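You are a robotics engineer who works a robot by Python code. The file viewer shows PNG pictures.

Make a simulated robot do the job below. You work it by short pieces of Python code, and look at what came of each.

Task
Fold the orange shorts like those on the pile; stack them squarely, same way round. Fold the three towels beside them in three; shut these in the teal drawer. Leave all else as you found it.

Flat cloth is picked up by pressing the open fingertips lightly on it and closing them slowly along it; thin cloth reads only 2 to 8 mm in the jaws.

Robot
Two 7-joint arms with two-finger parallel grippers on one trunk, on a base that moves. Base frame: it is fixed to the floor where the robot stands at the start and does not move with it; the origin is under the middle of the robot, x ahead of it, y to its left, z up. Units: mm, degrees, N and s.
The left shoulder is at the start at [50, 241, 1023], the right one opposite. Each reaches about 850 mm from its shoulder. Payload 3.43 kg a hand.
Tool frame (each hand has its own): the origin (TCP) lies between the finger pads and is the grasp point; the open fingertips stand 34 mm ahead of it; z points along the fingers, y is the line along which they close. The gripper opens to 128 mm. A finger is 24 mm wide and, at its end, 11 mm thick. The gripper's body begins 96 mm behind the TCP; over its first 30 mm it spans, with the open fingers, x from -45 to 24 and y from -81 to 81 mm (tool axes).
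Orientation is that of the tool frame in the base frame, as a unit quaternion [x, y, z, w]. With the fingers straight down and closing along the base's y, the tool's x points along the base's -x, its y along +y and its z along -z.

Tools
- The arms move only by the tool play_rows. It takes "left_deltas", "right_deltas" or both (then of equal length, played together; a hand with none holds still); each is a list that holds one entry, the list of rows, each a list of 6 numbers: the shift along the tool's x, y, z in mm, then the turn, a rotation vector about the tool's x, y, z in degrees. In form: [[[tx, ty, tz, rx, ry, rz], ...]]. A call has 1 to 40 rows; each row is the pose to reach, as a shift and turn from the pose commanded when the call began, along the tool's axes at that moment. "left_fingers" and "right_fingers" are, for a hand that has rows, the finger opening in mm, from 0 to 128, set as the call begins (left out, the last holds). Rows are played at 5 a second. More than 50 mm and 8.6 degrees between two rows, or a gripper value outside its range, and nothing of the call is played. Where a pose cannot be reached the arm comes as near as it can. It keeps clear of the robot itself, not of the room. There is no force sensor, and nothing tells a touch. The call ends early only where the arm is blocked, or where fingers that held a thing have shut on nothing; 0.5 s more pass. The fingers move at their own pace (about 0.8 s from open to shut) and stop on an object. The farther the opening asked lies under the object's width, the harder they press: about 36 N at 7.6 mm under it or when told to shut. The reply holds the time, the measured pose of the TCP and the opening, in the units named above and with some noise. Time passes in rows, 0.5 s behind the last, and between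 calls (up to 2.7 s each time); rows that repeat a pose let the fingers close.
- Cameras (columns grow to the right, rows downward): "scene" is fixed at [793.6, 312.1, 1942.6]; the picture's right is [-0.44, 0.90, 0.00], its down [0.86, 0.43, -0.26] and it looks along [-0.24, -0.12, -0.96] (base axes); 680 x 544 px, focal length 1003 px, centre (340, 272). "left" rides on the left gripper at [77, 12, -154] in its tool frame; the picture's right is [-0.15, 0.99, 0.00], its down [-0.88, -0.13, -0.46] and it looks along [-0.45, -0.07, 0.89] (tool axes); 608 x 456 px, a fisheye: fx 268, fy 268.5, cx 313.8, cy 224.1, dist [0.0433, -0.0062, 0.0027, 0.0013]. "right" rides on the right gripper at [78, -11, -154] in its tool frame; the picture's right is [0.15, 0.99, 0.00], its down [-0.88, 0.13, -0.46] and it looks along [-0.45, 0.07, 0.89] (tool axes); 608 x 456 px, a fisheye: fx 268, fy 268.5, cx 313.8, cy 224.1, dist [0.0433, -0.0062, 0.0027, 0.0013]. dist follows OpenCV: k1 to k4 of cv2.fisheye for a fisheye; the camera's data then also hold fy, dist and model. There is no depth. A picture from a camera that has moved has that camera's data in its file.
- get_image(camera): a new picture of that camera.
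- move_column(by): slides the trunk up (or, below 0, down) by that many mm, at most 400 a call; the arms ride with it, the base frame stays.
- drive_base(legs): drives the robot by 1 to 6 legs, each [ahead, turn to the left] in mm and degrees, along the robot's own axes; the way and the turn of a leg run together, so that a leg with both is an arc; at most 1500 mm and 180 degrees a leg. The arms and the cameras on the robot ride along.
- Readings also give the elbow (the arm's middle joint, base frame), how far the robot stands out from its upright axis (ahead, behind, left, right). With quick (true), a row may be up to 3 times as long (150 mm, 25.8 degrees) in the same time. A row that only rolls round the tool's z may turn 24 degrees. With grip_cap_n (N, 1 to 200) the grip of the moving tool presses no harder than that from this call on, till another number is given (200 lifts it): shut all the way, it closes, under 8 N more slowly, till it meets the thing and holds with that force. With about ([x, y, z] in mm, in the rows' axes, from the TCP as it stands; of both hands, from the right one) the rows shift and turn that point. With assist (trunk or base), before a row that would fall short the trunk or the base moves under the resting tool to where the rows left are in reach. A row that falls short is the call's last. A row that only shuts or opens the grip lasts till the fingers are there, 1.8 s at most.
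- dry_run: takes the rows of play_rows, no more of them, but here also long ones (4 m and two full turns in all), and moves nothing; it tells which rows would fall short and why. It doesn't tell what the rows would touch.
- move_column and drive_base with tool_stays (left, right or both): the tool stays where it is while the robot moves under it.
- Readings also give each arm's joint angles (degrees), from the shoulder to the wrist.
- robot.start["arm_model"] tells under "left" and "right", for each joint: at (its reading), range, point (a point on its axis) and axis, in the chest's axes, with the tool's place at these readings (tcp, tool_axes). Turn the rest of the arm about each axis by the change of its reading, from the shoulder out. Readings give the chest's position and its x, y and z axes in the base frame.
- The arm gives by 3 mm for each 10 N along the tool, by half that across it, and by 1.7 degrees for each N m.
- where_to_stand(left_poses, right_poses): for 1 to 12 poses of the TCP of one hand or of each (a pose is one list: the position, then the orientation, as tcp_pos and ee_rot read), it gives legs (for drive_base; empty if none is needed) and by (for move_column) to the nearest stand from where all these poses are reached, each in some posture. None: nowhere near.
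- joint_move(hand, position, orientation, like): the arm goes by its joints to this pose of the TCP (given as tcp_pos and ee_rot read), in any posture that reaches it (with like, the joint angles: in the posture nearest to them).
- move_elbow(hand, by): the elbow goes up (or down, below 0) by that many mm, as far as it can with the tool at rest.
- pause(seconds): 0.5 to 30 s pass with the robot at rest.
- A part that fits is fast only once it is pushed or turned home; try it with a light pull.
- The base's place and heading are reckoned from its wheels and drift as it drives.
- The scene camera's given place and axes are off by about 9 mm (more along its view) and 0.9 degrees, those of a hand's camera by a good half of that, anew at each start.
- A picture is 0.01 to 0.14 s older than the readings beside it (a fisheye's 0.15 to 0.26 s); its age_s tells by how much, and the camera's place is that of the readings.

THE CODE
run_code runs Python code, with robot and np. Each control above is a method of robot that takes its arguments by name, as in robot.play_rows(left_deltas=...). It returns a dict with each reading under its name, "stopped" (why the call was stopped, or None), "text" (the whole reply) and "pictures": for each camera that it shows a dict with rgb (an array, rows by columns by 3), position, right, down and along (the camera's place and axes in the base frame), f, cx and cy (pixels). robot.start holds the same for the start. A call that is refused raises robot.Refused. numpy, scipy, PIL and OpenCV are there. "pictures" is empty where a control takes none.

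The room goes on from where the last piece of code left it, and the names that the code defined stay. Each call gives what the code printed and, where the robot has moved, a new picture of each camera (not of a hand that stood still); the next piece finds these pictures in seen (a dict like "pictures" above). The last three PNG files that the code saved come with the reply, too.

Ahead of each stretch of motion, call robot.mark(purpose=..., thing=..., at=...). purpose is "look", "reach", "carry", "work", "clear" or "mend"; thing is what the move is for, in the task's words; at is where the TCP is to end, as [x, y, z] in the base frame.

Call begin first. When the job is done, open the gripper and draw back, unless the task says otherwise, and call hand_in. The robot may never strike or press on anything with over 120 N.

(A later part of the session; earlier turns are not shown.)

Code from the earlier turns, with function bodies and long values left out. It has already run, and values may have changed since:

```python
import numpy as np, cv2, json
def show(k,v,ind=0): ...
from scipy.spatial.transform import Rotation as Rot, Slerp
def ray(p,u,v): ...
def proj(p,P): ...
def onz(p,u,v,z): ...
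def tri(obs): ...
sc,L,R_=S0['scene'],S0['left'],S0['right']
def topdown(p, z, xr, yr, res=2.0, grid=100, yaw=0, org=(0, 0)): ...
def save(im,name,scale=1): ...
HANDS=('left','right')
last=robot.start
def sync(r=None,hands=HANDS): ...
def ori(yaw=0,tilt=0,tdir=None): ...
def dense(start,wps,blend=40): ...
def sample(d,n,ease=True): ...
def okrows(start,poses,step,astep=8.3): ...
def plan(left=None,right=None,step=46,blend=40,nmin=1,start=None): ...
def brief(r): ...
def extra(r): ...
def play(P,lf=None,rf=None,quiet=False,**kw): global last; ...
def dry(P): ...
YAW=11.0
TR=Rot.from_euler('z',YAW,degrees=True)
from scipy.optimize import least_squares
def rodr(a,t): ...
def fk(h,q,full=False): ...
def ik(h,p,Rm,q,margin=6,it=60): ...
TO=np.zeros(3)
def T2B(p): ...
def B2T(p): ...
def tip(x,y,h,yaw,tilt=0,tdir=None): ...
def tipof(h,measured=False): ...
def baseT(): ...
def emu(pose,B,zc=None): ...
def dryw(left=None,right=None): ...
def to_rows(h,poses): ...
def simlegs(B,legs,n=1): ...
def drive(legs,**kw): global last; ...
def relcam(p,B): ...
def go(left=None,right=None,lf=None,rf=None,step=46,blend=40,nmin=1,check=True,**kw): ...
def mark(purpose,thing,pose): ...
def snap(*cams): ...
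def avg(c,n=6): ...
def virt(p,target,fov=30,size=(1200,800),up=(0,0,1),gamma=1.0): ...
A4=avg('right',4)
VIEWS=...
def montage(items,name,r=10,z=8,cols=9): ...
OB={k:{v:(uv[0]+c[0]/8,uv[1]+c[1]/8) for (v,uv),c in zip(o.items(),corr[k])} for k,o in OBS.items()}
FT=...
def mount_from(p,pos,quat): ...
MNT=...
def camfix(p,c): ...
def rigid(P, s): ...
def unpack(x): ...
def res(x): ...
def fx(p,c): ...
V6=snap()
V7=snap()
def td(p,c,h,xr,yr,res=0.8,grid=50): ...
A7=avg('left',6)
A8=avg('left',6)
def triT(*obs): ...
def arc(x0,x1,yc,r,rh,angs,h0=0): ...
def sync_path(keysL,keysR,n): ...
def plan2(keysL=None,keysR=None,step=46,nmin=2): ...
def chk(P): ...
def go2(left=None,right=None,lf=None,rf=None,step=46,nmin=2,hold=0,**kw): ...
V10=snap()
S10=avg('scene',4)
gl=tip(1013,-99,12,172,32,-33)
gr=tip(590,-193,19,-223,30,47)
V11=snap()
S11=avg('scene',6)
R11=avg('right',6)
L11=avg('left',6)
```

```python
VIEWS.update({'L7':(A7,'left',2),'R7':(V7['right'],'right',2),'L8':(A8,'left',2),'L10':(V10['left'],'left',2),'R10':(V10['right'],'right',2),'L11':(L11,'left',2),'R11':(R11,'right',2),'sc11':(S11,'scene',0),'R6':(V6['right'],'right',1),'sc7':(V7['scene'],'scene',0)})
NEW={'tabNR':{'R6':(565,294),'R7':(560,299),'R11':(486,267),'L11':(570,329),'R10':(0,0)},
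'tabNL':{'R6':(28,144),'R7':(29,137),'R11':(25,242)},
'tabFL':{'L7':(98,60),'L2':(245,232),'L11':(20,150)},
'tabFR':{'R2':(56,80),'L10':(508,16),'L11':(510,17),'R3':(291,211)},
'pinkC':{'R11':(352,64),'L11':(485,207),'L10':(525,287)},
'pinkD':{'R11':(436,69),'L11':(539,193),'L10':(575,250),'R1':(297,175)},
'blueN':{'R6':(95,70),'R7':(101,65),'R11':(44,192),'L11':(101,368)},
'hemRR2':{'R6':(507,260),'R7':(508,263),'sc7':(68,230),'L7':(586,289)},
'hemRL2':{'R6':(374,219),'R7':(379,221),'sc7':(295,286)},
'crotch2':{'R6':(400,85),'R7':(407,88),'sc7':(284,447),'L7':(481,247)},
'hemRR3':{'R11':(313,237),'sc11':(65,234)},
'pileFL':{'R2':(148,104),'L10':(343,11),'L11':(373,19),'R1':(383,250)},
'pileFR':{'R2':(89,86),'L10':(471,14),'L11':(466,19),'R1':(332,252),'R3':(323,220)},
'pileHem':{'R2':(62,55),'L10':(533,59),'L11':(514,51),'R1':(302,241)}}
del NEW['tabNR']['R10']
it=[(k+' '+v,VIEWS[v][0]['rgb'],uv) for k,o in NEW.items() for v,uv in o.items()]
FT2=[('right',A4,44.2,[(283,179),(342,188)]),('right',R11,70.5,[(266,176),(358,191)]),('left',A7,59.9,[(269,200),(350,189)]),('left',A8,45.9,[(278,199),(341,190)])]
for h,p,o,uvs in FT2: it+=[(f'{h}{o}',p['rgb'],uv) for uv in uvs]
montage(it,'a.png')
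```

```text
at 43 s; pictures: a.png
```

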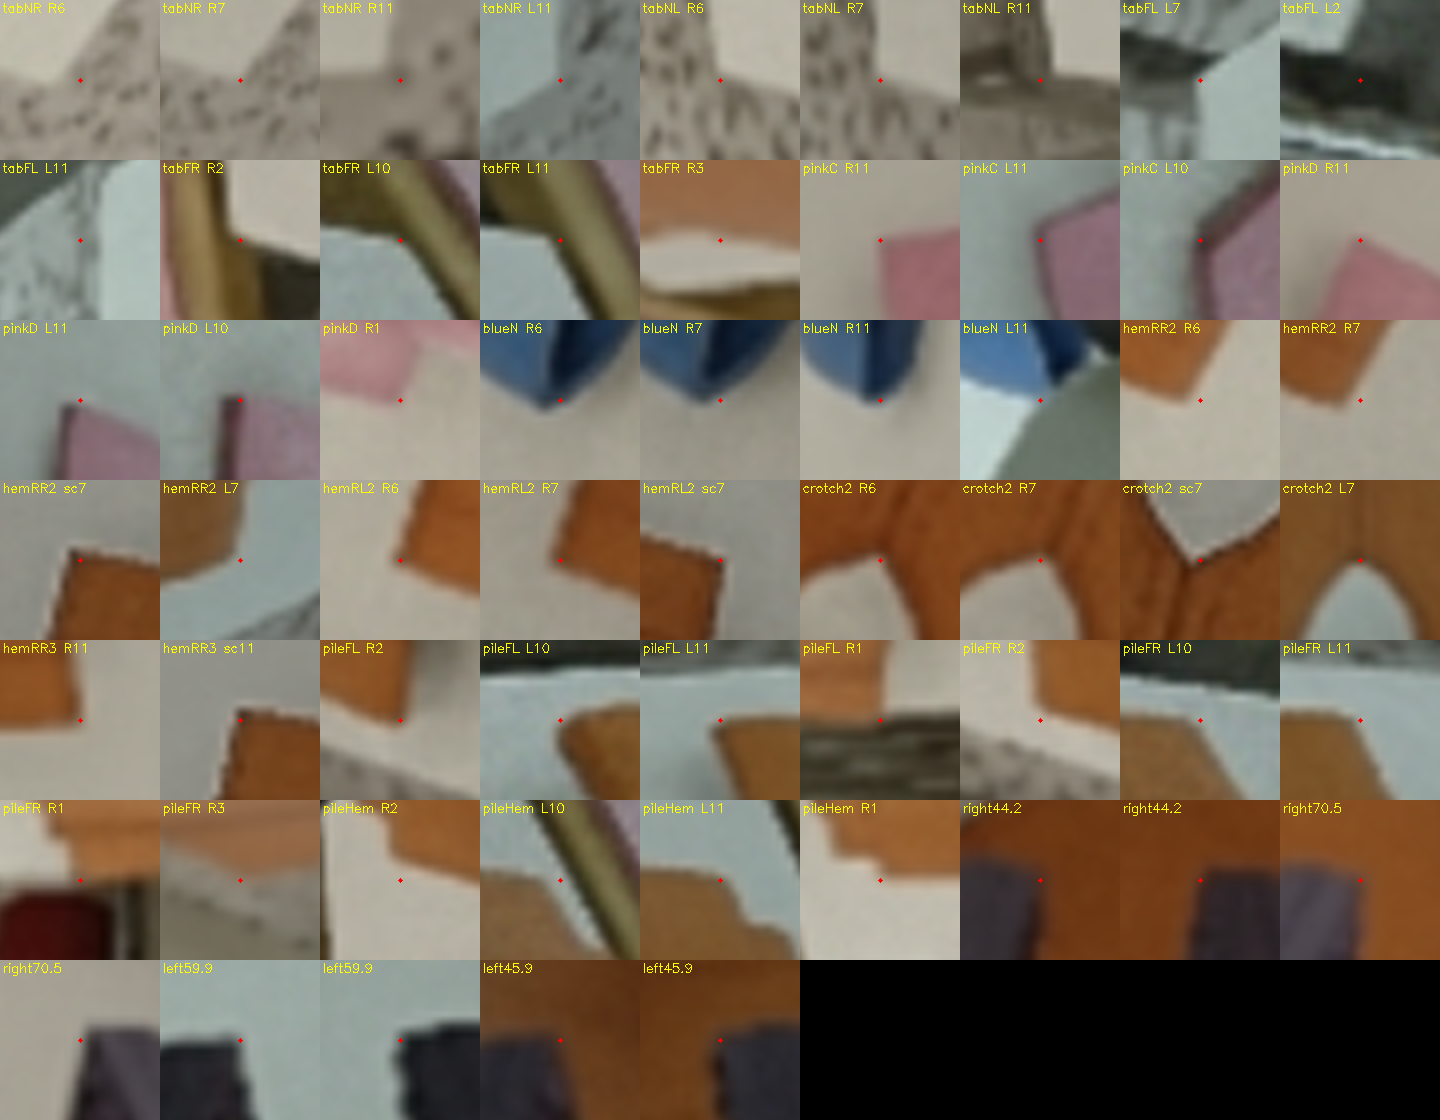

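```python
c2={'tabNR':[(-24,6),(-2,3),(-13,-9),(-3,-8)],'tabNL':[(-2,-2),(-4,-10),(15,-4)],'tabFL':[(-4,5),(-20,-26),None],'tabFR':[(-8,-5),(2,0),(-9,-4),None],
'pinkC':[(0,0),(-4,-5),(0,-5)],'pinkD':[(-2,-2),(-8,3),(0,-5),(-3,5)],'blueN':[(-14,12),(-16,5),(-10,5),None],
'hemRR2':[(-13,5),(-18,8),(-9,-10),(-4,-2)],'hemRL2':[(-8,1),(-10,0),(5,3)],'crotch2':[(0,-6),(0,-4),(-7,5),(0,1)],'hemRR3':[(3,5),(-2,-12)],
'pileFL':[(4,5),(-8,-2),(-12,0),(2,2)],'pileFR':[(-5,-10),(-4,0),(-8,-5),(-7,3),(0,-4)],'pileHem':[(-12,-22),(-16,-4),(4,-3),(-3,-2)]}
for k,o in NEW.items():
    for (v,uv),c in zip(o.items(),c2[k]):
        if c is not None: OB.setdefault(k,{})[v]=(uv[0]+c[0]/8,uv[1]+c[1]/8)
ftc=[[(0,-12),(-2,-12)],[(2,-6),(6,-15)],[(0,0),(-3,-8)],[(0,-4),(-2,-7)]]
FT3=[(h,o,[(uv[0]+c[0]/8,uv[1]+c[1]/8) for uv,c in zip(uvs,cc)]) for (h,p,o,uvs),cc in zip(FT2,ftc)]
names=list(OB)
X0=np.array([tri([(VIEWS[v][0],*uv) for v,uv in OB[k].items()])[0] for k in names])
ZK={'tabNR':799.5,'tabNL':799.5,'tabFL':799.5,'tabFR':799.5,'hemRL':802,'hemLR':802,'crotch':802,'hemRL2':802,'crotch2':802}
def unpack(x): return {'scene':x[0:6],'left':x[6:12],'right':x[12:18]},[np.zeros(3),x[18:21],x[21:24]],x[24:28],x[28:].reshape(-1,3)
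def res(x,verbose=False):
    C,s,w,X=unpack(x); r=[]
    for k,P in zip(names,X):
        for v,uv in OB[k].items():
            p,c,st=VIEWS[v]; e=proj(camfix(p,C[c]),rigid(P,s[st]))[0]-uv
            r+=list(e/0.6)
            if verbose and np.abs(e).max()>1.0: print(k,v,e)
        if k in ZK: r.append((P[2]-ZK[k]-w[3])/1.0)
    for h in HANDS:
        y=64+w[2]; z=34+w[1]
        e=proj(camfix(MNT[h],C[h]),np.array([[w[0],-y,z],[-w[0],-y,z],[w[0],y,z],[-w[0],y,z]]))-FT[h]
        r+=list(e.ravel()/0.6)
        if verbose: print(h,e.ravel())
        r+=list(C[h][:3]/4)+list(C[h][3:]/0.4)
    for h,o,uvs in FT3:
        y=o/2+w[2]; e=proj(camfix(MNT[h],C[h]),np.array([[w[0],-y,34+w[1]],[w[0],y,34+w[1]]]))-uvs
        r+=list(e.ravel()/0.6)
        if verbose: print(h,o,e.ravel())
    r+=list(C['scene'][:3]/[5,5,9])+list(C['scene'][3:]/0.6)+list(s[1]/[20,20,2])+list(s[2]/[20,20,2])+[w[1]/1.0,w[2]/2,w[3]/1.5]
    return np.array(r)
sol=least_squares(res,np.r_[np.zeros(24),12,0,0,0,X0.ravel()],loss='soft_l1')
CAL,SS,w,X=unpack(sol.x)
with np.printoptions(precision=2):
    print(CAL,SS,w,'rms',np.sqrt(np.mean(res(sol.x,True)**2)))
LM=dict(zip(names,X))
for k,P in LM.items(): print(k,B2T(P),'now',B2T(rigid(P,SS[2])))
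```

```text
hemRR R0 [-2.05  0.2 ]
hemLR R0 [-2.22  0.57]
hemLL R0 [-1.04  0.46]
hemLL R1 [ 1.49 -0.15]
waistL R1 [ 1.04 -0.56]
waistR R2 [1.64 0.26]
tabNR R0 [-1.42  1.26]
tabNL L0 [-0.23  1.23]
blueN L3 [ 1.05 -0.08]
blueN R4 [ 2.25 -0.07]
blueN R6 [-0.3  1.3]
pinkC R4 [0.82 1.17]
pinkC L11 [-0.16 -2.11]
pinkC L10 [-1.1   0.37]
hemRR2 L7 [ 0.44 -1.93]
crotch2 R6 [-2.09 -0.13]
pileFL R1 [ 0.43 -1.05]
pileFR L10 [-1.16 -0.06]
pileFR R1 [ 0.45 -1.15]
pileFR R3 [-1.54  0.56]
left [-0.3   0.14  0.16 -0.09  0.45  0.03  0.63  0.23]
right [ 0.05 -0.03 -0.32 -0.64 -0.36 -0.48 -0.42 -0.6 ]
right 44.2 [ 0.55  0.31  0.37 -0.31]
right 70.5 [ 0.17  0.33 -0.02 -0.34]
left 59.9 [-0.29 -0.52  0.08  0.31]
left 45.9 [-0.23 -0.35 -0.49  0.4 ]
{'scene': array([ -4.17,  -1.61, -11.26,   0.06,   0.65,   0.09]), 'left': array([ 2.76, -1.06, -0.35,  0.4 , -0.23, -0.09]), 'right': array([ 1.37,  9.57, -6.48,  0.43,  0.31, -0.03])} [array([0., 0., 0.]), array([0.84, 2.93, 1.01]), array([-1.53,  8.09, -0.07])] [11.42 -2.62  0.41 -1.83] rms 0.9622542134634121
hemRR [ 565.  -250.5  801.6] now [ 564.7 -242.9  801.6]
hemRL [565.5  33.6 800.1] now [565.6  41.1 800.1]
hemLR [565.4 102.5 799.7] now [565.5 110.  799.7]
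hemLL [565.7 385.2 804.9] now [566.2 392.8 804.9]
crotch [755.3  68.5 799.9] now [755.4  75.8 799.9]
waistL [1045.3  260.9  811.8] now [1045.7  267.8  811.8]
waistR [1041.7 -124.9  811.4] now [1041.6 -117.9  811.4]
tabNR [ 525.8 -544.   795.7] now [ 525.2 -536.4  795.7]
tabNL [528.7 676.8 797.6] now [529.6 684.4 797.6]
blueL [766.2 694.6 807.5] now [767.1 701.9 807.5]
blueN [672.  482.5 817.1] now [672.7 489.9 817.1]
pinkC [ 854.1 -316.4  800.6] now [ 853.7 -309.2  800.6]
tabFL [1242.9  676.9  798. ] now [1243.8  683.5  798. ]
tabFR [1245.8 -543.9  797.6] now [1245.1 -537.2  797.6]
pinkD [ 850.4 -453.7  802.4] now [ 849.9 -446.6  802.4]
hemRR2 [ 567.1 -249.3  803.5] now [ 566.8 -241.8  803.5]
hemRL2 [563.5  33.6 800.3] now [563.6  41.2 800.3]
crotch2 [749.3  71.7 801.3] now [749.5  78.9 801.3]
hemRR3 [ 572.1 -251.5  800.6] now [ 571.9 -244.   800.6]
pileFL [1211.8 -195.7  819.1] now [1211.6 -189.   819.1]
pileFR [1210.5 -389.8  820.7] now [1210.1 -383.1  820.7]
pileHem [1139.6 -489.2  818. ] now [1139.  -482.4  818. ]
at 43 s; pictures: none, as the robot has not moved
```

```python
STAND=SS[2].copy()
def fx(p,c):
    q=camfix(p,CAL[c])
    if c=='scene':
        Rz=Rot.from_euler('z',STAND[2],degrees=True)
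        q['position']=rigid(q['position'],STAND)
        for k in ('right','down','along'): q[k]=Rz.apply(q[k])
    return q
va=virt(fx(S11,'scene'),T2B([600,-190,810]),9,(900,900),up=T2B([1,0,0]),gamma=0.7)
vb=virt(fx(R11,'right'),T2B([600,-190,810]),24,(900,900),up=T2B([1,0,0]),gamma=0.8)
save(np.hstack([va['rgb'][200:750,250:800],vb['rgb'][200:750,250:800]]),'a.png',1.2)
print(triT((fx(S11,'scene'),64.8,232.5),(fx(R11,'right'),313.4,237.6)))
```

```text
(array([ 571.8, -244.1,    0.5]), [0.2, 0.2])
at 43 s; pictures: a.png
```

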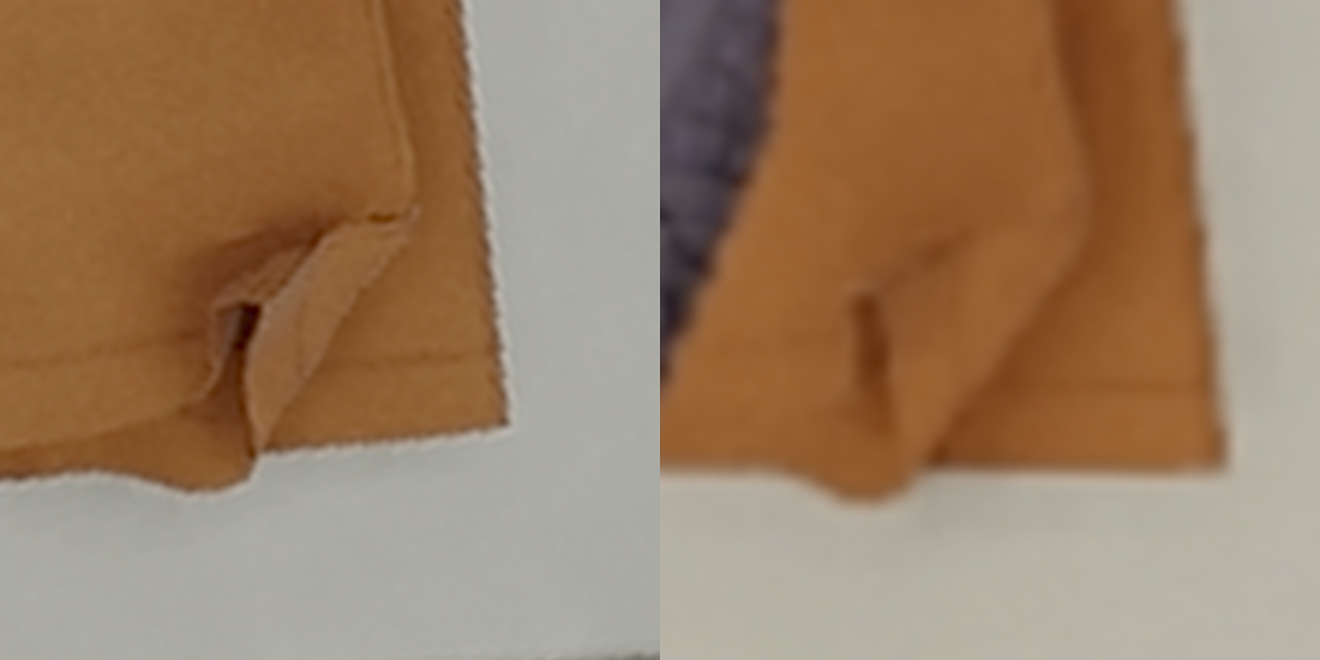

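```python
def u1(x,y): return (x/1.2+250,y/1.2+200)
def u2(x,y): return ((x-660)/1.2+250,y/1.2+200)
for k,a,b in [('tip',(258,303),(876,292)),('left',(215,303),(850,287)),('seam kink',(415,213),(1083,228)),('hem kink',(255,462),(912,482))]:
    print(k,*triT((va,*u1(*a)),(vb,*u2(*b))))
# floor around the robot, for the drive
save(td(R11,'right',-800,(-900,900),(-1600,600),2.0,200),'a.png')
save(topdown(R_,0,(-900,900),(-1600,600),2.0,200,YAW),'b.png')
```

```text
tip [ 602.2 -189.4   22.9] [0.2, 0.2]
left [ 602.  -183.3   17.3] [0.7, 0.7]
seam kink [ 613.6 -221.7   12.6] [0.9, 0.9]
hem kink [ 570.1 -192.4   11.1] [0.5, 0.5]
at 43 s; pictures: a.png, b.png
```

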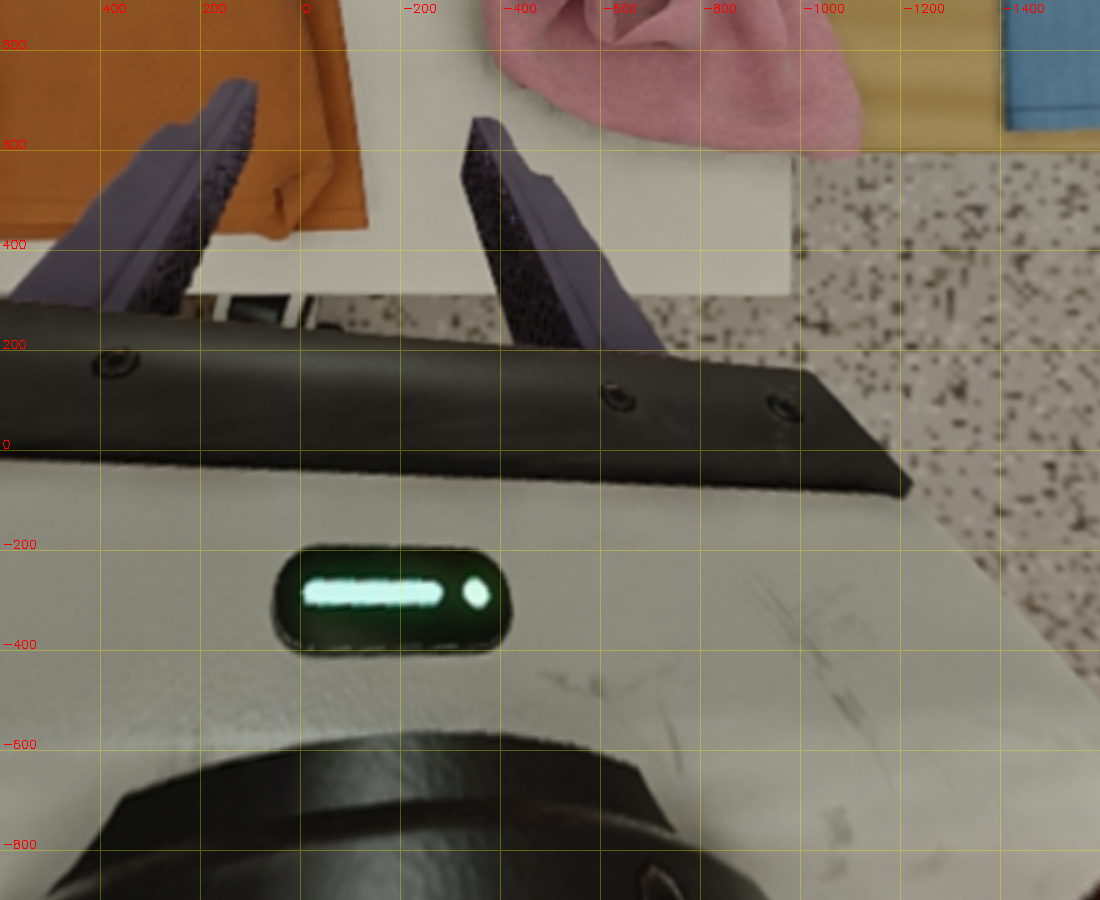

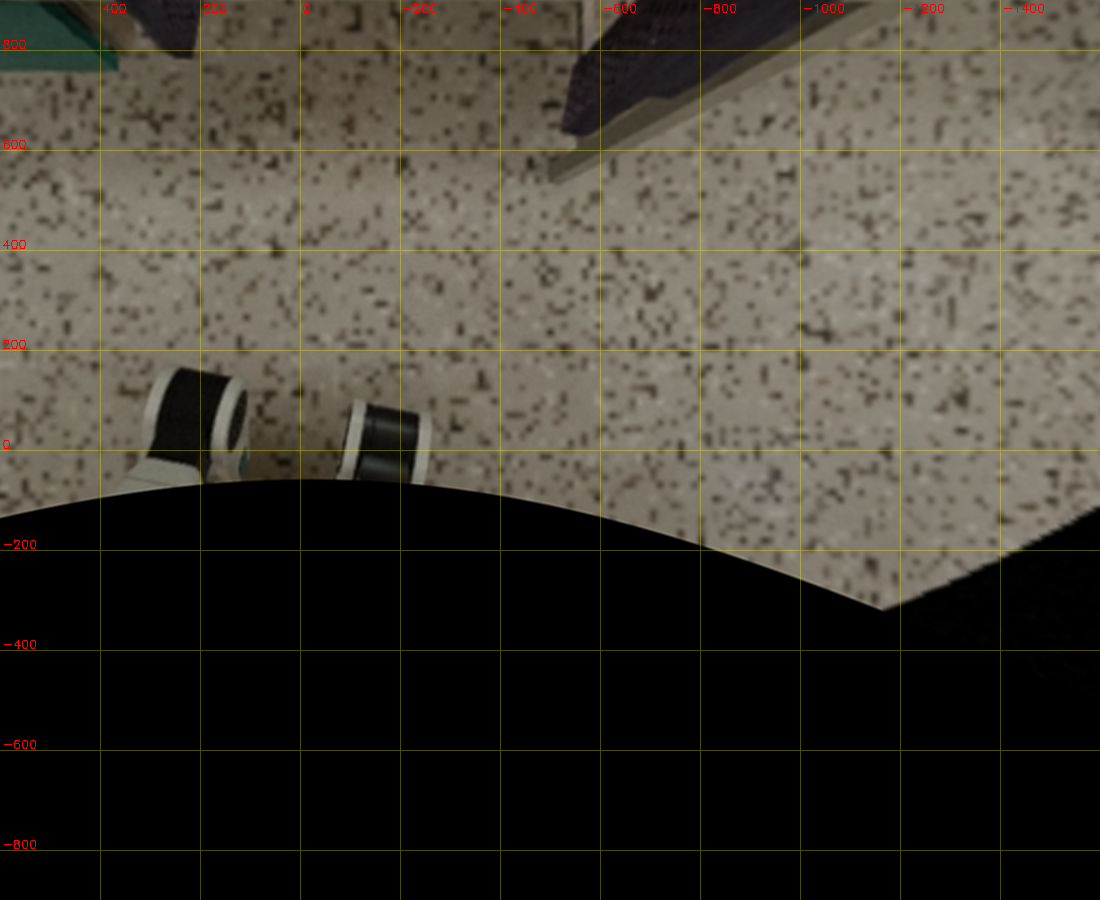

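```python
mark('mend','the orange shorts: dog-ear at the hem corner',tip(551,-261,8,-214))
P=plan(right=[tip(600,-188,45,-214),tip(599,-190,8.5,-214)],step=40,blend=20)
st={'right':P['right'][-1]}
P2=plan(right=[tip(553,-258,7.5,-214)],step=16,start=st)
st={'right':P2['right'][-1]}
P3=plan(right=[tip(552,-262,60,-214),tip(640,-260,210,-215,15,10)],step=40,start=st)
PP={'right':P['right']+P2['right']+P3['right']}
assert chk(PP)
play(PP)
S12=avg('scene',4)
save(virt(fx(S12,'scene'),T2B([600,-190,810]),9,(900,900),up=T2B([1,0,0]),gamma=0.7)['rgb'],'a.png')
```

```text
>> right joints allow a turn about the tool's z of: [110.0, -240.0]
t=47.9 stopped=None base=[274.8, 175.1, -5.5] chest=[274.8, 172.7, 1024.0]
  left: [873.0, 151.9, 1041.1] err=[0.1 0.1 0.3] ang=0.1 open=69.5 q=[130.3, 3.4, -114.9, 59.9, -65.9, 80.2, 62.6] elb=[589.0, 385.0, 1218.0]
  right: [669.7, -136.6, 1042.6] err=[ 0.1 -0.3 -0.2] ang=0.3 open=70.5 q=[136.5, 58.6, -101.1, 104.3, -64.6, 97.6, 66.2] elb=[402.0, -337.0, 1151.0]
at 48 s; pictures: scene, right, a.png
```

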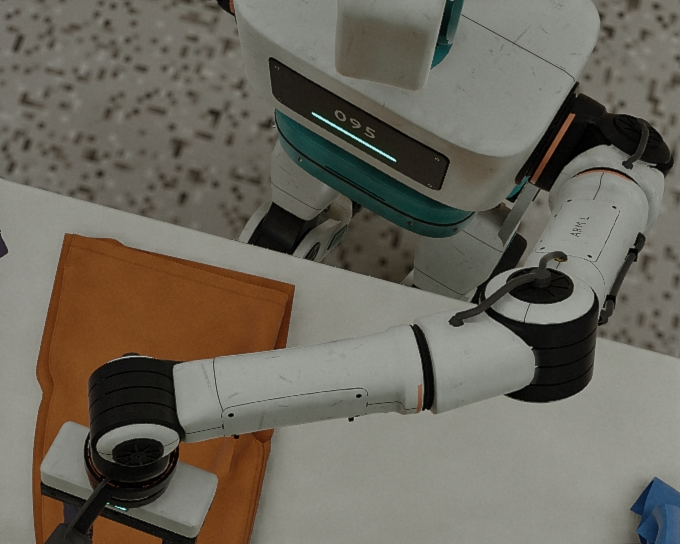

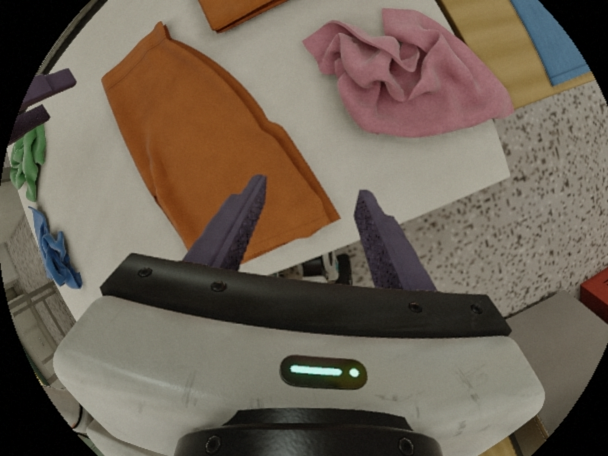

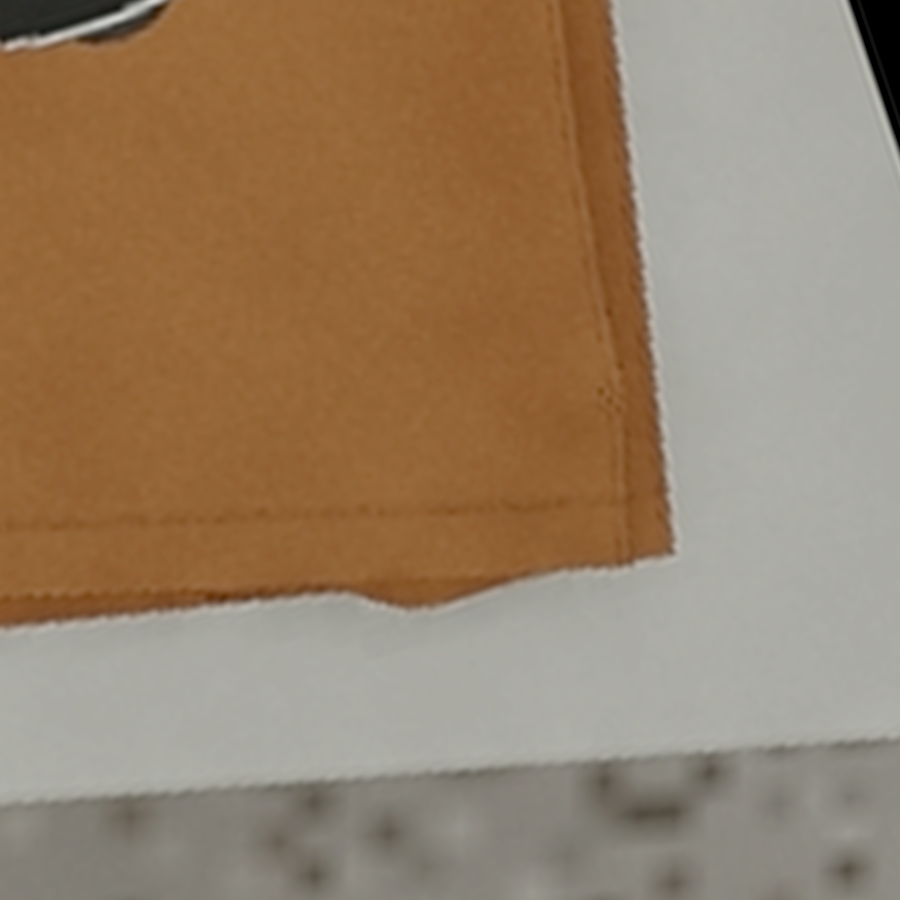

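```python
B3=(370,-250,0); ZC=1093
def stackpath(yl,yr,dy):
    ks=[(770,0,80,0),(770,0,5,0),(775,0,150,5),(850,0.2,300,25),(1050,0.8,310,50),(1200,1,300,62),(1195,1,250,62),(1080,1,135,50),(965,1,40,42)]
    return [tip(x,yl+f*dy,h,270,t,0) for x,f,h,t in ks],[tip(x,yr+f*dy,h,-270,t,0) for x,f,h,t in ks]
Lw,Rw=stackpath(30,-178,-252)
r=dryw([emu(tip(850,-50,200,225,10,0),B3,ZC)]+[emu(p,B3,ZC) for p in Lw],[emu(tip(750,-400,200,-240,10,0),B3,ZC)]+[emu(p,B3,ZC) for p in Rw])
BODY=np.array([(135,110),(135,-110),(60,215),(60,-215),(-280,150),(-280,-150)])
KNEE=np.array([(215,186),(215,-186),(110,245),(110,-245)])
def clear(B,legs):
    tr=simlegs(B,legs,20); m=-1e9; d=1e9
    for x,y,a in tr:
        c,s=np.cos(np.radians(a)),np.sin(np.radians(a)); M=np.array([[c,s],[-s,c]])
        m=max(m,(BODY@M)[:,0].max()+x); K=KNEE@M+[x,y]
        d=min(d,np.linalg.norm(K-[555,-510],axis=1).min(),np.linalg.norm(K-[555,660],axis=1).min())
    return tr[-1],round(m),round(d)
B0=baseT()
s=least_squares(lambda v:simlegs(B0,[(v[0],-72),(v[1],0),(160,v[2])])[-1]-B3,[-60,300,90]); legs=[(s.x[0],-72),(s.x[1],0),(160,s.x[2])]
print(B0,legs,clear(B0,legs))
```

```text
every row is in reach
[303.2 119.4 -16.5] [(np.float64(-79.52795306555313), -72), (np.float64(327.7104137231949), 0), (160, np.float64(88.5))] (array([ 370., -250.,   -0.]), 505, 48)
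at 48 s; pictures: scene
```

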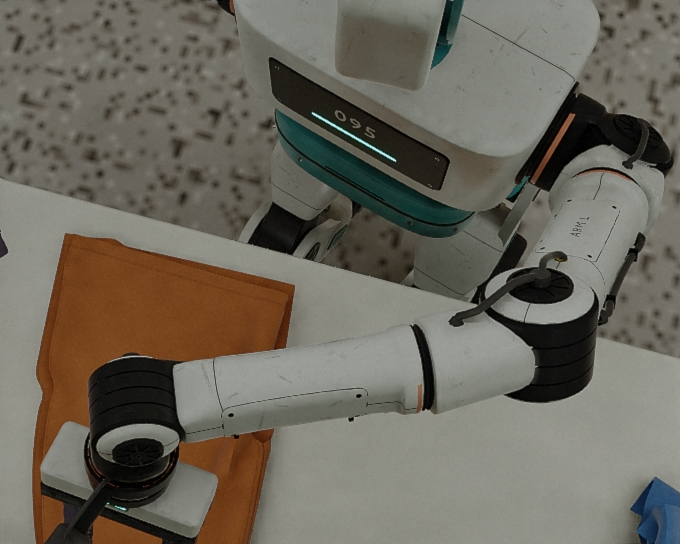

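```python
def column(by,**kw):
    global last
    r=robot.move_column(by=float(by),**kw); last=r; extra(r); sync(r); brief(r); return r
B3=(365,-240,0)
s=least_squares(lambda v:simlegs(B0,[(v[0],-72),(v[1],0),(160,v[2])])[-1]-B3,[-60,300,90]); legs=[(s.x[0],-72),(s.x[1],0),(160,s.x[2])]
print(legs,clear(B0,legs))
mark('reach','the orange shorts: cross fold',T2B([800,-70,1100]))
column(70)
drive(legs)
V13=snap()
print(tipof('left'),tipof('right'))
save(td(V13['left'],'left',0,(480,1300),(-600,400),0.9),'a.png')
save(td(V13['right'],'right',0,(480,1300),(-600,400),0.9),'b.png')
```

```text
[(np.float64(-88.14188847932553), -72), (np.float64(324.1022122908562), 0), (160, np.float64(88.5))] (array([ 365., -240.,   -0.]), 500, 59)
t=49.3 stopped=None base=[274.9, 175.1, -5.5] chest=[275.0, 172.7, 1093.1]
  left: [873.5, 151.9, 1109.8] err=[0. 0. 0.] ang=0.0 open=69.5 q=[130.5, 3.2, -115.6, 59.7, -65.3, 79.9, 62.4] elb=[588.0, 384.0, 1288.0]
  right: [670.0, -136.5, 1112.1] err=[0. 0. 0.] ang=0.0 open=70.5 q=[137.3, 58.4, -102.0, 104.2, -64.3, 97.3, 66.0] elb=[401.0, -337.0, 1222.0]
t=58.5 stopped=None base=[382.3, -187.2, 7.5] chest=[383.9, -188.4, 1093.1]
  left: [971.1, -72.9, 1111.1] err=[0. 0. 0.] ang=0.0 open=69.5 q=[130.6, 3.2, -115.4, 59.7, -65.3, 80.0, 62.4] elb=[641.0, 89.0, 1288.0]
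  right: [838.9, -399.4, 1112.6] err=[0. 0. 0.] ang=0.0 open=70.5 q=[137.1, 58.4, -101.8, 104.2, -64.3, 97.3, 66.1] elb=[623.0, -656.0, 1222.0]
baseT [ 339.6 -256.7   -3.5]
[ 953.7 -256.1  280.3] [ 755.4 -548.7  279.8]
at 59 s; pictures: scene, right, left, a.png, b.png
```

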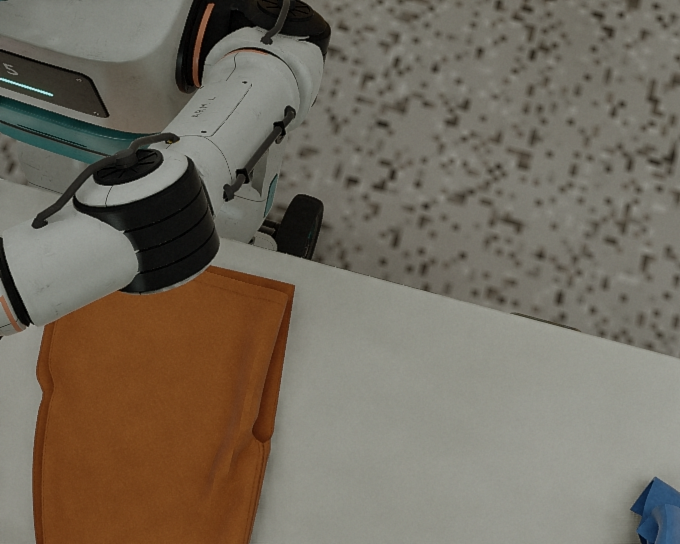

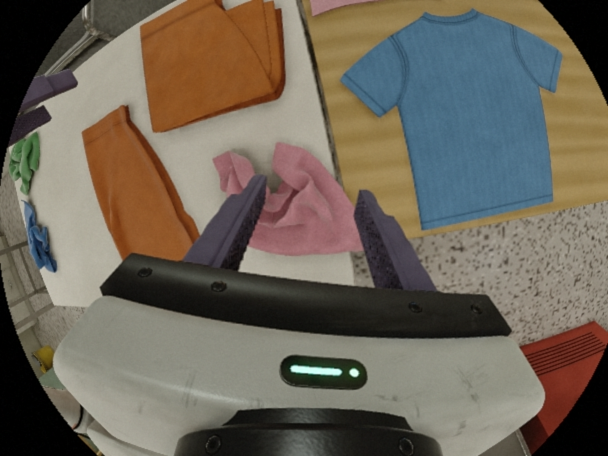

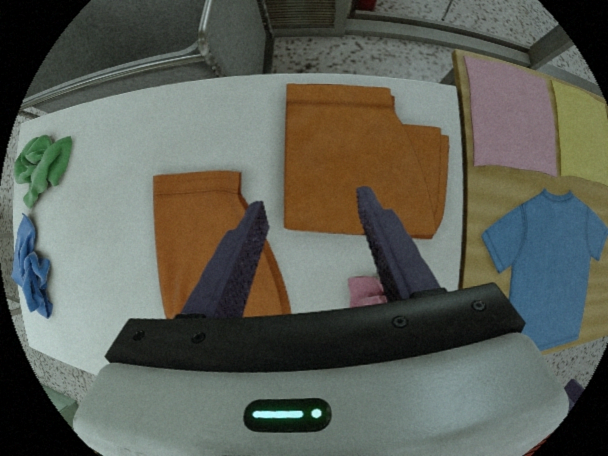

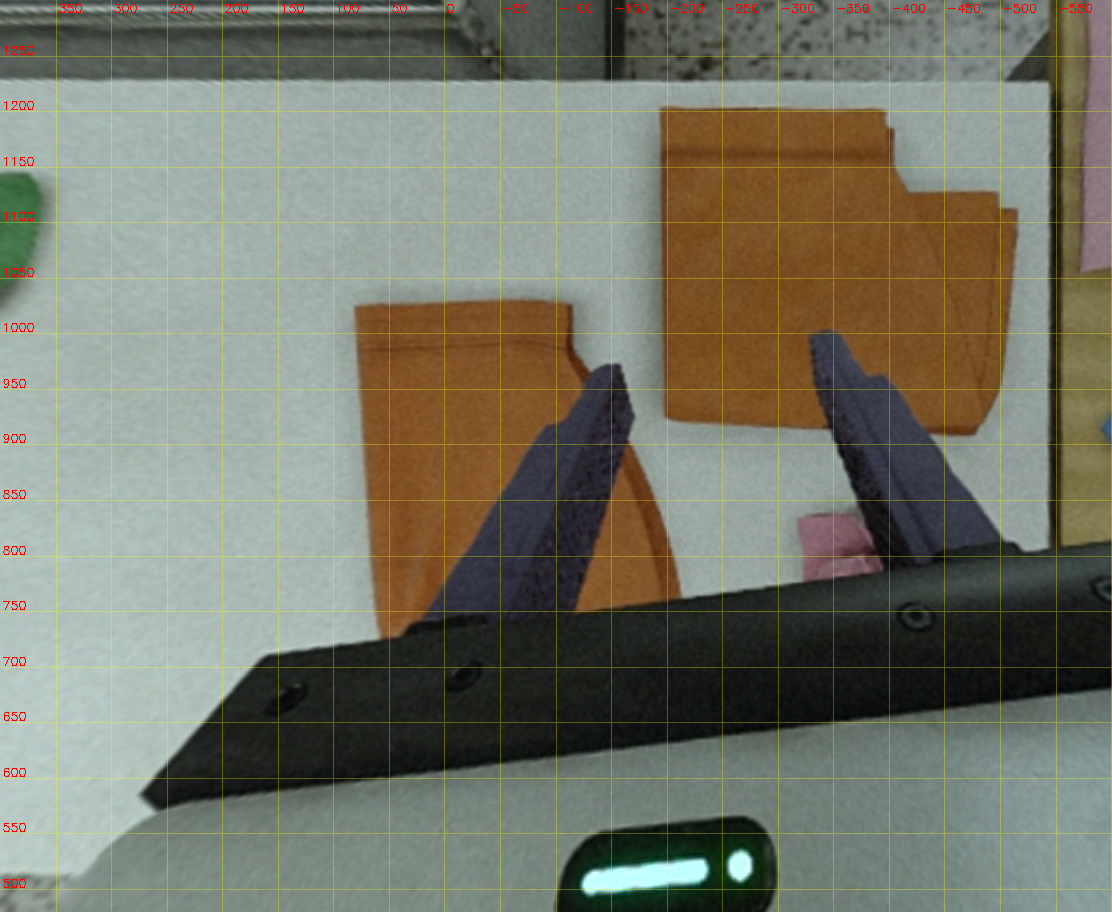

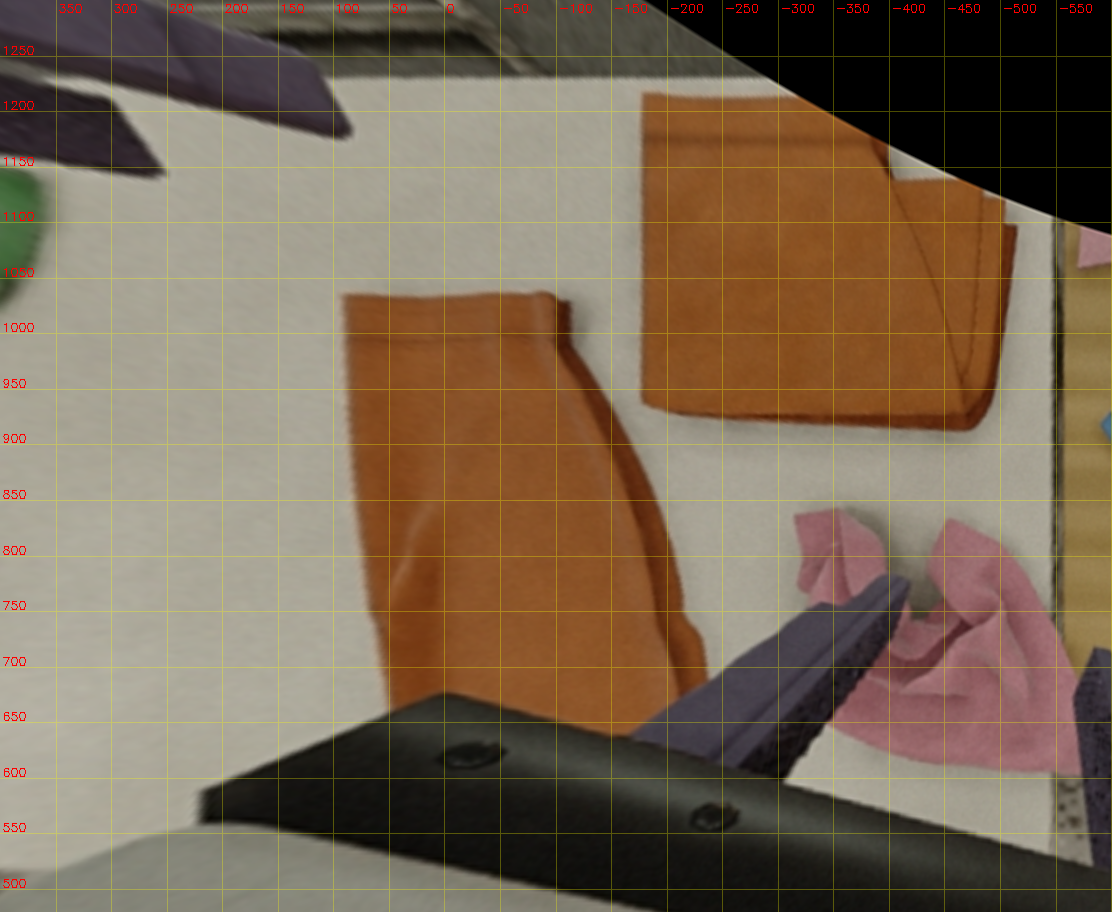

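```python
TR0=Rot.from_euler('z',11.0,degrees=True)
TAB=dict(x0=527.5,x1=1244.0,y0=-544.0,y1=677.0)
def fx(p,c):
    q=camfix(p,CAL[c])
    if c=='scene':
        M=TR*TR0.inv(); q['position']=M.apply(q['position'])+TO
        for k in ('right','down','along'): q[k]=M.apply(q[k])
    return q
def gmask(c):
    m=np.zeros((456,608),np.uint8); cv2.circle(m,(314,224),305,1,-1)
    poly={'right':[(40,380),(80,280),(120,245),(300,265),(505,285),(530,330),(560,400),(560,456),(40,456)],'left':[(60,440),(95,345),(120,308),(300,305),(515,265),(545,310),(585,400),(585,456),(60,456)]}[c]
    cv2.fillPoly(m,[np.array(poly)],0); m[:3]=0; m[:,:3]=0; m[:,-3:]=0
    return m
def edge_pts(p,c,rng=32):
    q=fx(p,c); g=cv2.GaussianBlur(p['rgb'].astype(np.float32),(0,0),0.6); m=gmask(c); out=[]
    E=[('x0',[(TAB['x0'],y) for y in np.arange(-520,660,15)],(-1,0)),('x1',[(TAB['x1'],y) for y in np.arange(-520,660,15)],(1,0)),
       ('y0',[(x,TAB['y0']) for x in np.arange(550,1230,15)],(0,-1)),('y1',[(x,TAB['y1']) for x in np.arange(550,1230,15)],(0,1))]
    s=np.arange(-rng,rng+.1,0.5)
    for name,pts,n in E:
        for x,y in pts:
            P=T2B(np.stack([x+n[0]*s,y+n[1]*s,np.full(len(s),798.5)],1)); uv=proj(q,P)
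            if uv.min()<0 or uv[:,0].max()>606 or uv[:,1].max()>454: continue
            if not m[uv[:,1].astype(int),uv[:,0].astype(int)].all(): continue
            ppm=np.linalg.norm(uv[-1]-uv[0])/(2*rng)
            if ppm<0.2: continue
            col=cv2.remap(g,uv[:,0:1].astype(np.float32),uv[:,1:2].astype(np.float32),cv2.INTER_LINEAR)[:,0]
            ref=col[:6].mean(0)
            if ref.min()<110 or np.ptp(ref)>32: continue
            d=np.linalg.norm(col-ref,axis=1); i=np.argmax(d>30)
            if d[i]<=30: continue
            w=int(4/ppm)+1; a,b=max(i-w,0),min(i+w,len(s)-1); gr=np.linalg.norm(np.diff(col[a:b+1],axis=0),axis=1)**2
            k=a+0.5+(gr*np.arange(len(gr))).sum()/gr.sum()
            sk=np.interp(k,np.arange(len(s)),s); out.append((name,T2B([x+n[0]*sk,y+n[1]*sk,0]),ppm))
    return out
def reloc(views,apply=True,rng=32):
    global TR,TO
    pts=[e for c,p in views for e in edge_pts(p,c,rng)]
    ax=np.array([0 if n[0]=='x' else 1 for n,_,_ in pts]); val=np.array([TAB[n] for n,_,_ in pts]); P=np.array([p for _,p,_ in pts]); w=np.minimum([e[2] for e in pts],0.6)/0.6
    def f(v):
        Q=Rot.from_euler('z',v[2],degrees=True).inv().apply(P-[v[0],v[1],0]); return Q[np.arange(len(Q)),ax]-val
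    v0=np.r_[TO[:2],np.degrees(TR.as_rotvec()[2])]
    s=least_squares(lambda v:f(v)*w,v0,loss='soft_l1',f_scale=2); s=least_squares(lambda v:f(v)*w,s.x,loss='cauchy',f_scale=2); r=f(s.x)
    with np.printoptions(precision=2):
        print('reloc',s.x,'change',s.x-v0,{n:(int(sum(e[0]==n for e in pts)),round(float(np.median([x for x,e in zip(r,pts) if e[0]==n] or [0])),1)) for n in TAB})
    if apply: TO=np.r_[s.x[:2],0]; TR=Rot.from_euler('z',s.x[2],degrees=True)
L13=avg('left',5); R13=avg('right',5); S13=avg('scene',4)
reloc([('left',L13),('right',R13)]); reloc([('left',L13),('right',R13)],rng=20); print(baseT())
reloc([('left',L13)],False,20); reloc([('right',R13)],False,20)
save(td(L13,'left',21,(850,1270),(-560,-120),0.42,20),'a.png')
save(td(S13,'scene',6,(520,950),(-300,150),0.42,20),'b.png')
save(td(L13,'left',8,(700,1100),(-280,140),0.42,20),'c.png')
```

```text
reloc [-14.61  -2.95  10.91] change [-14.61  -2.95  -0.09] {'x0': (23, -0.4), 'x1': (96, -0.1), 'y0': (42, 0.5), 'y1': (0, 0.0)}
reloc [-14.61  -2.93  10.9 ] change [ 0.    0.02 -0.  ] {'x0': (23, -0.4), 'x1': (97, -0.2), 'y0': (48, 0.5), 'y1': (0, 0.0)}
[ 354.9 -256.    -3.4]
reloc [-15.11  -2.02  10.9 ] change [-0.5   0.91 -0.  ] {'x0': (15, -0.5), 'x1': (76, 0.1), 'y0': (25, -0.0), 'y1': (0, 0.0)}
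reloc [-12.05  -1.12  10.79] change [ 2.56  1.81 -0.12] {'x0': (8, 1.2), 'x1': (21, -0.2), 'y0': (23, 0.1), 'y1': (0, 0.0)}
at 59 s; pictures: a.png, b.png, c.png
```

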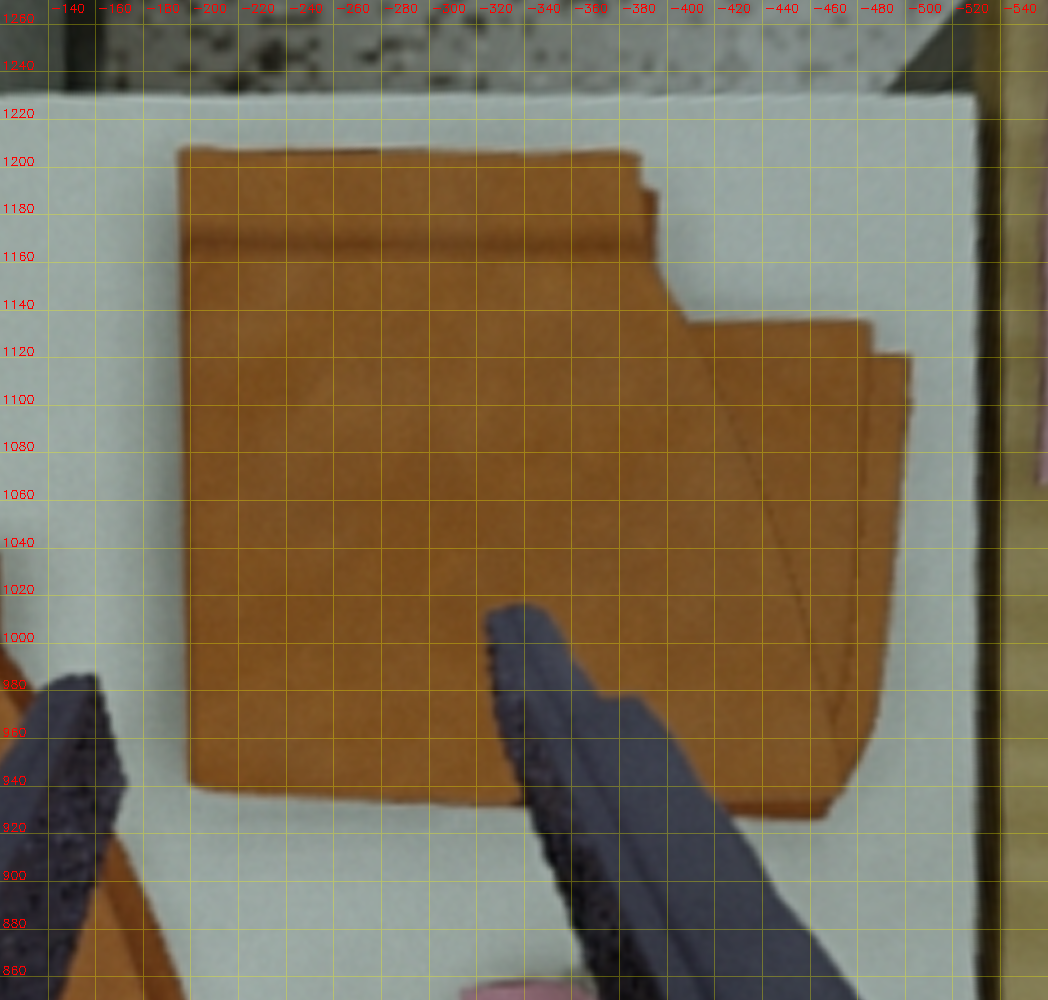

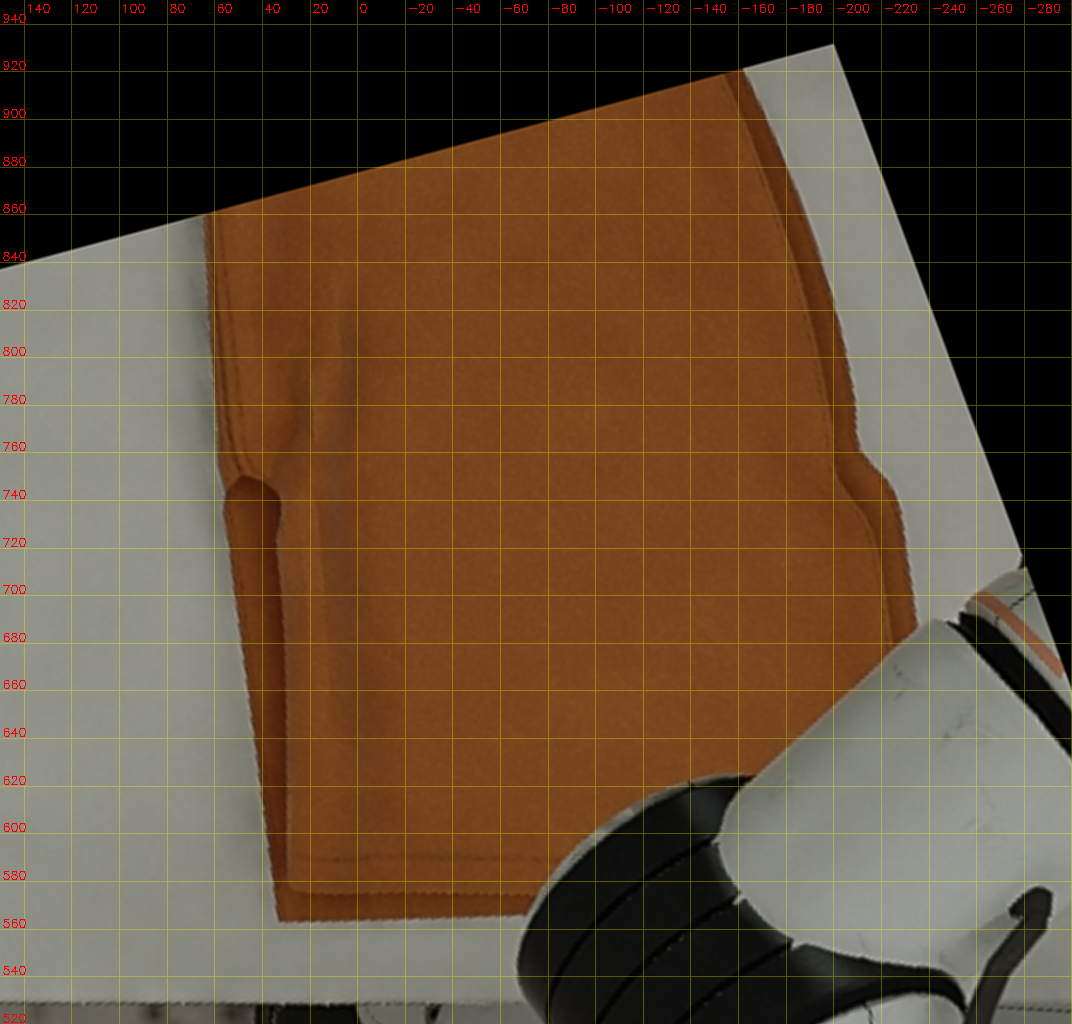

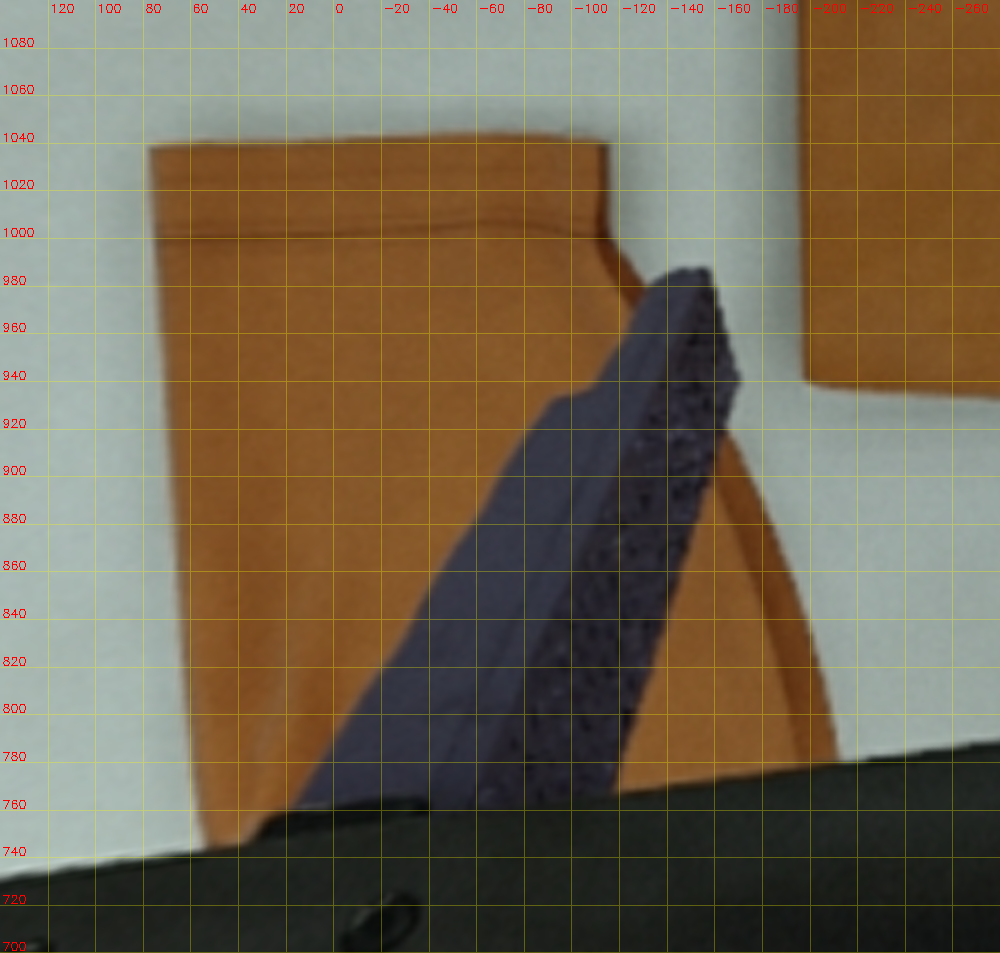

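```python
gl=tip(765,30,1,272); gr=tip(772,-178,1,-268)
mark('reach','the orange shorts: cross fold',gl)
go2([tip(790,10,110,262,5,0),tip(765,30,35,272)],[tip(770,-215,110,-258,3,0),tip(772,-178,35,-268)],lf=66,rf=66,quiet=True)
go2([gl],[gr],step=14)
V14=snap()
```

```text
>> left joints allow a turn about the tool's z of: [310.0, -30.0]
  >> right joints allow a turn about the tool's z of: [10.0, -340.0]
  >> left joints allow a turn about the tool's z of: [310.0, -20.0]
  >> right joints allow a turn about the tool's z of: [10.0, -340.0]
t=63.5 stopped=None base=[382.4, -187.2, 7.5] chest=[383.1, -189.0, 1093.2]
  left: [731.9, 170.7, 838.9] err=[ 1.  -0.5  3.9] ang=0.5 open=65.3 q=[113.9, 65.9, -121.9, 117.7, -86.1, 76.5, 143.6] elb=[497.0, 349.0, 1141.0]
  right: [776.1, -31.5, 838.2] err=[-1.   0.2  3.2] ang=0.2 open=66.6 q=[111.9, -11.8, -119.4, 78.3, -59.1, 63.9, 162.1] elb=[734.0, -303.0, 1196.0]
at 64 s; pictures: scene, right, left
```

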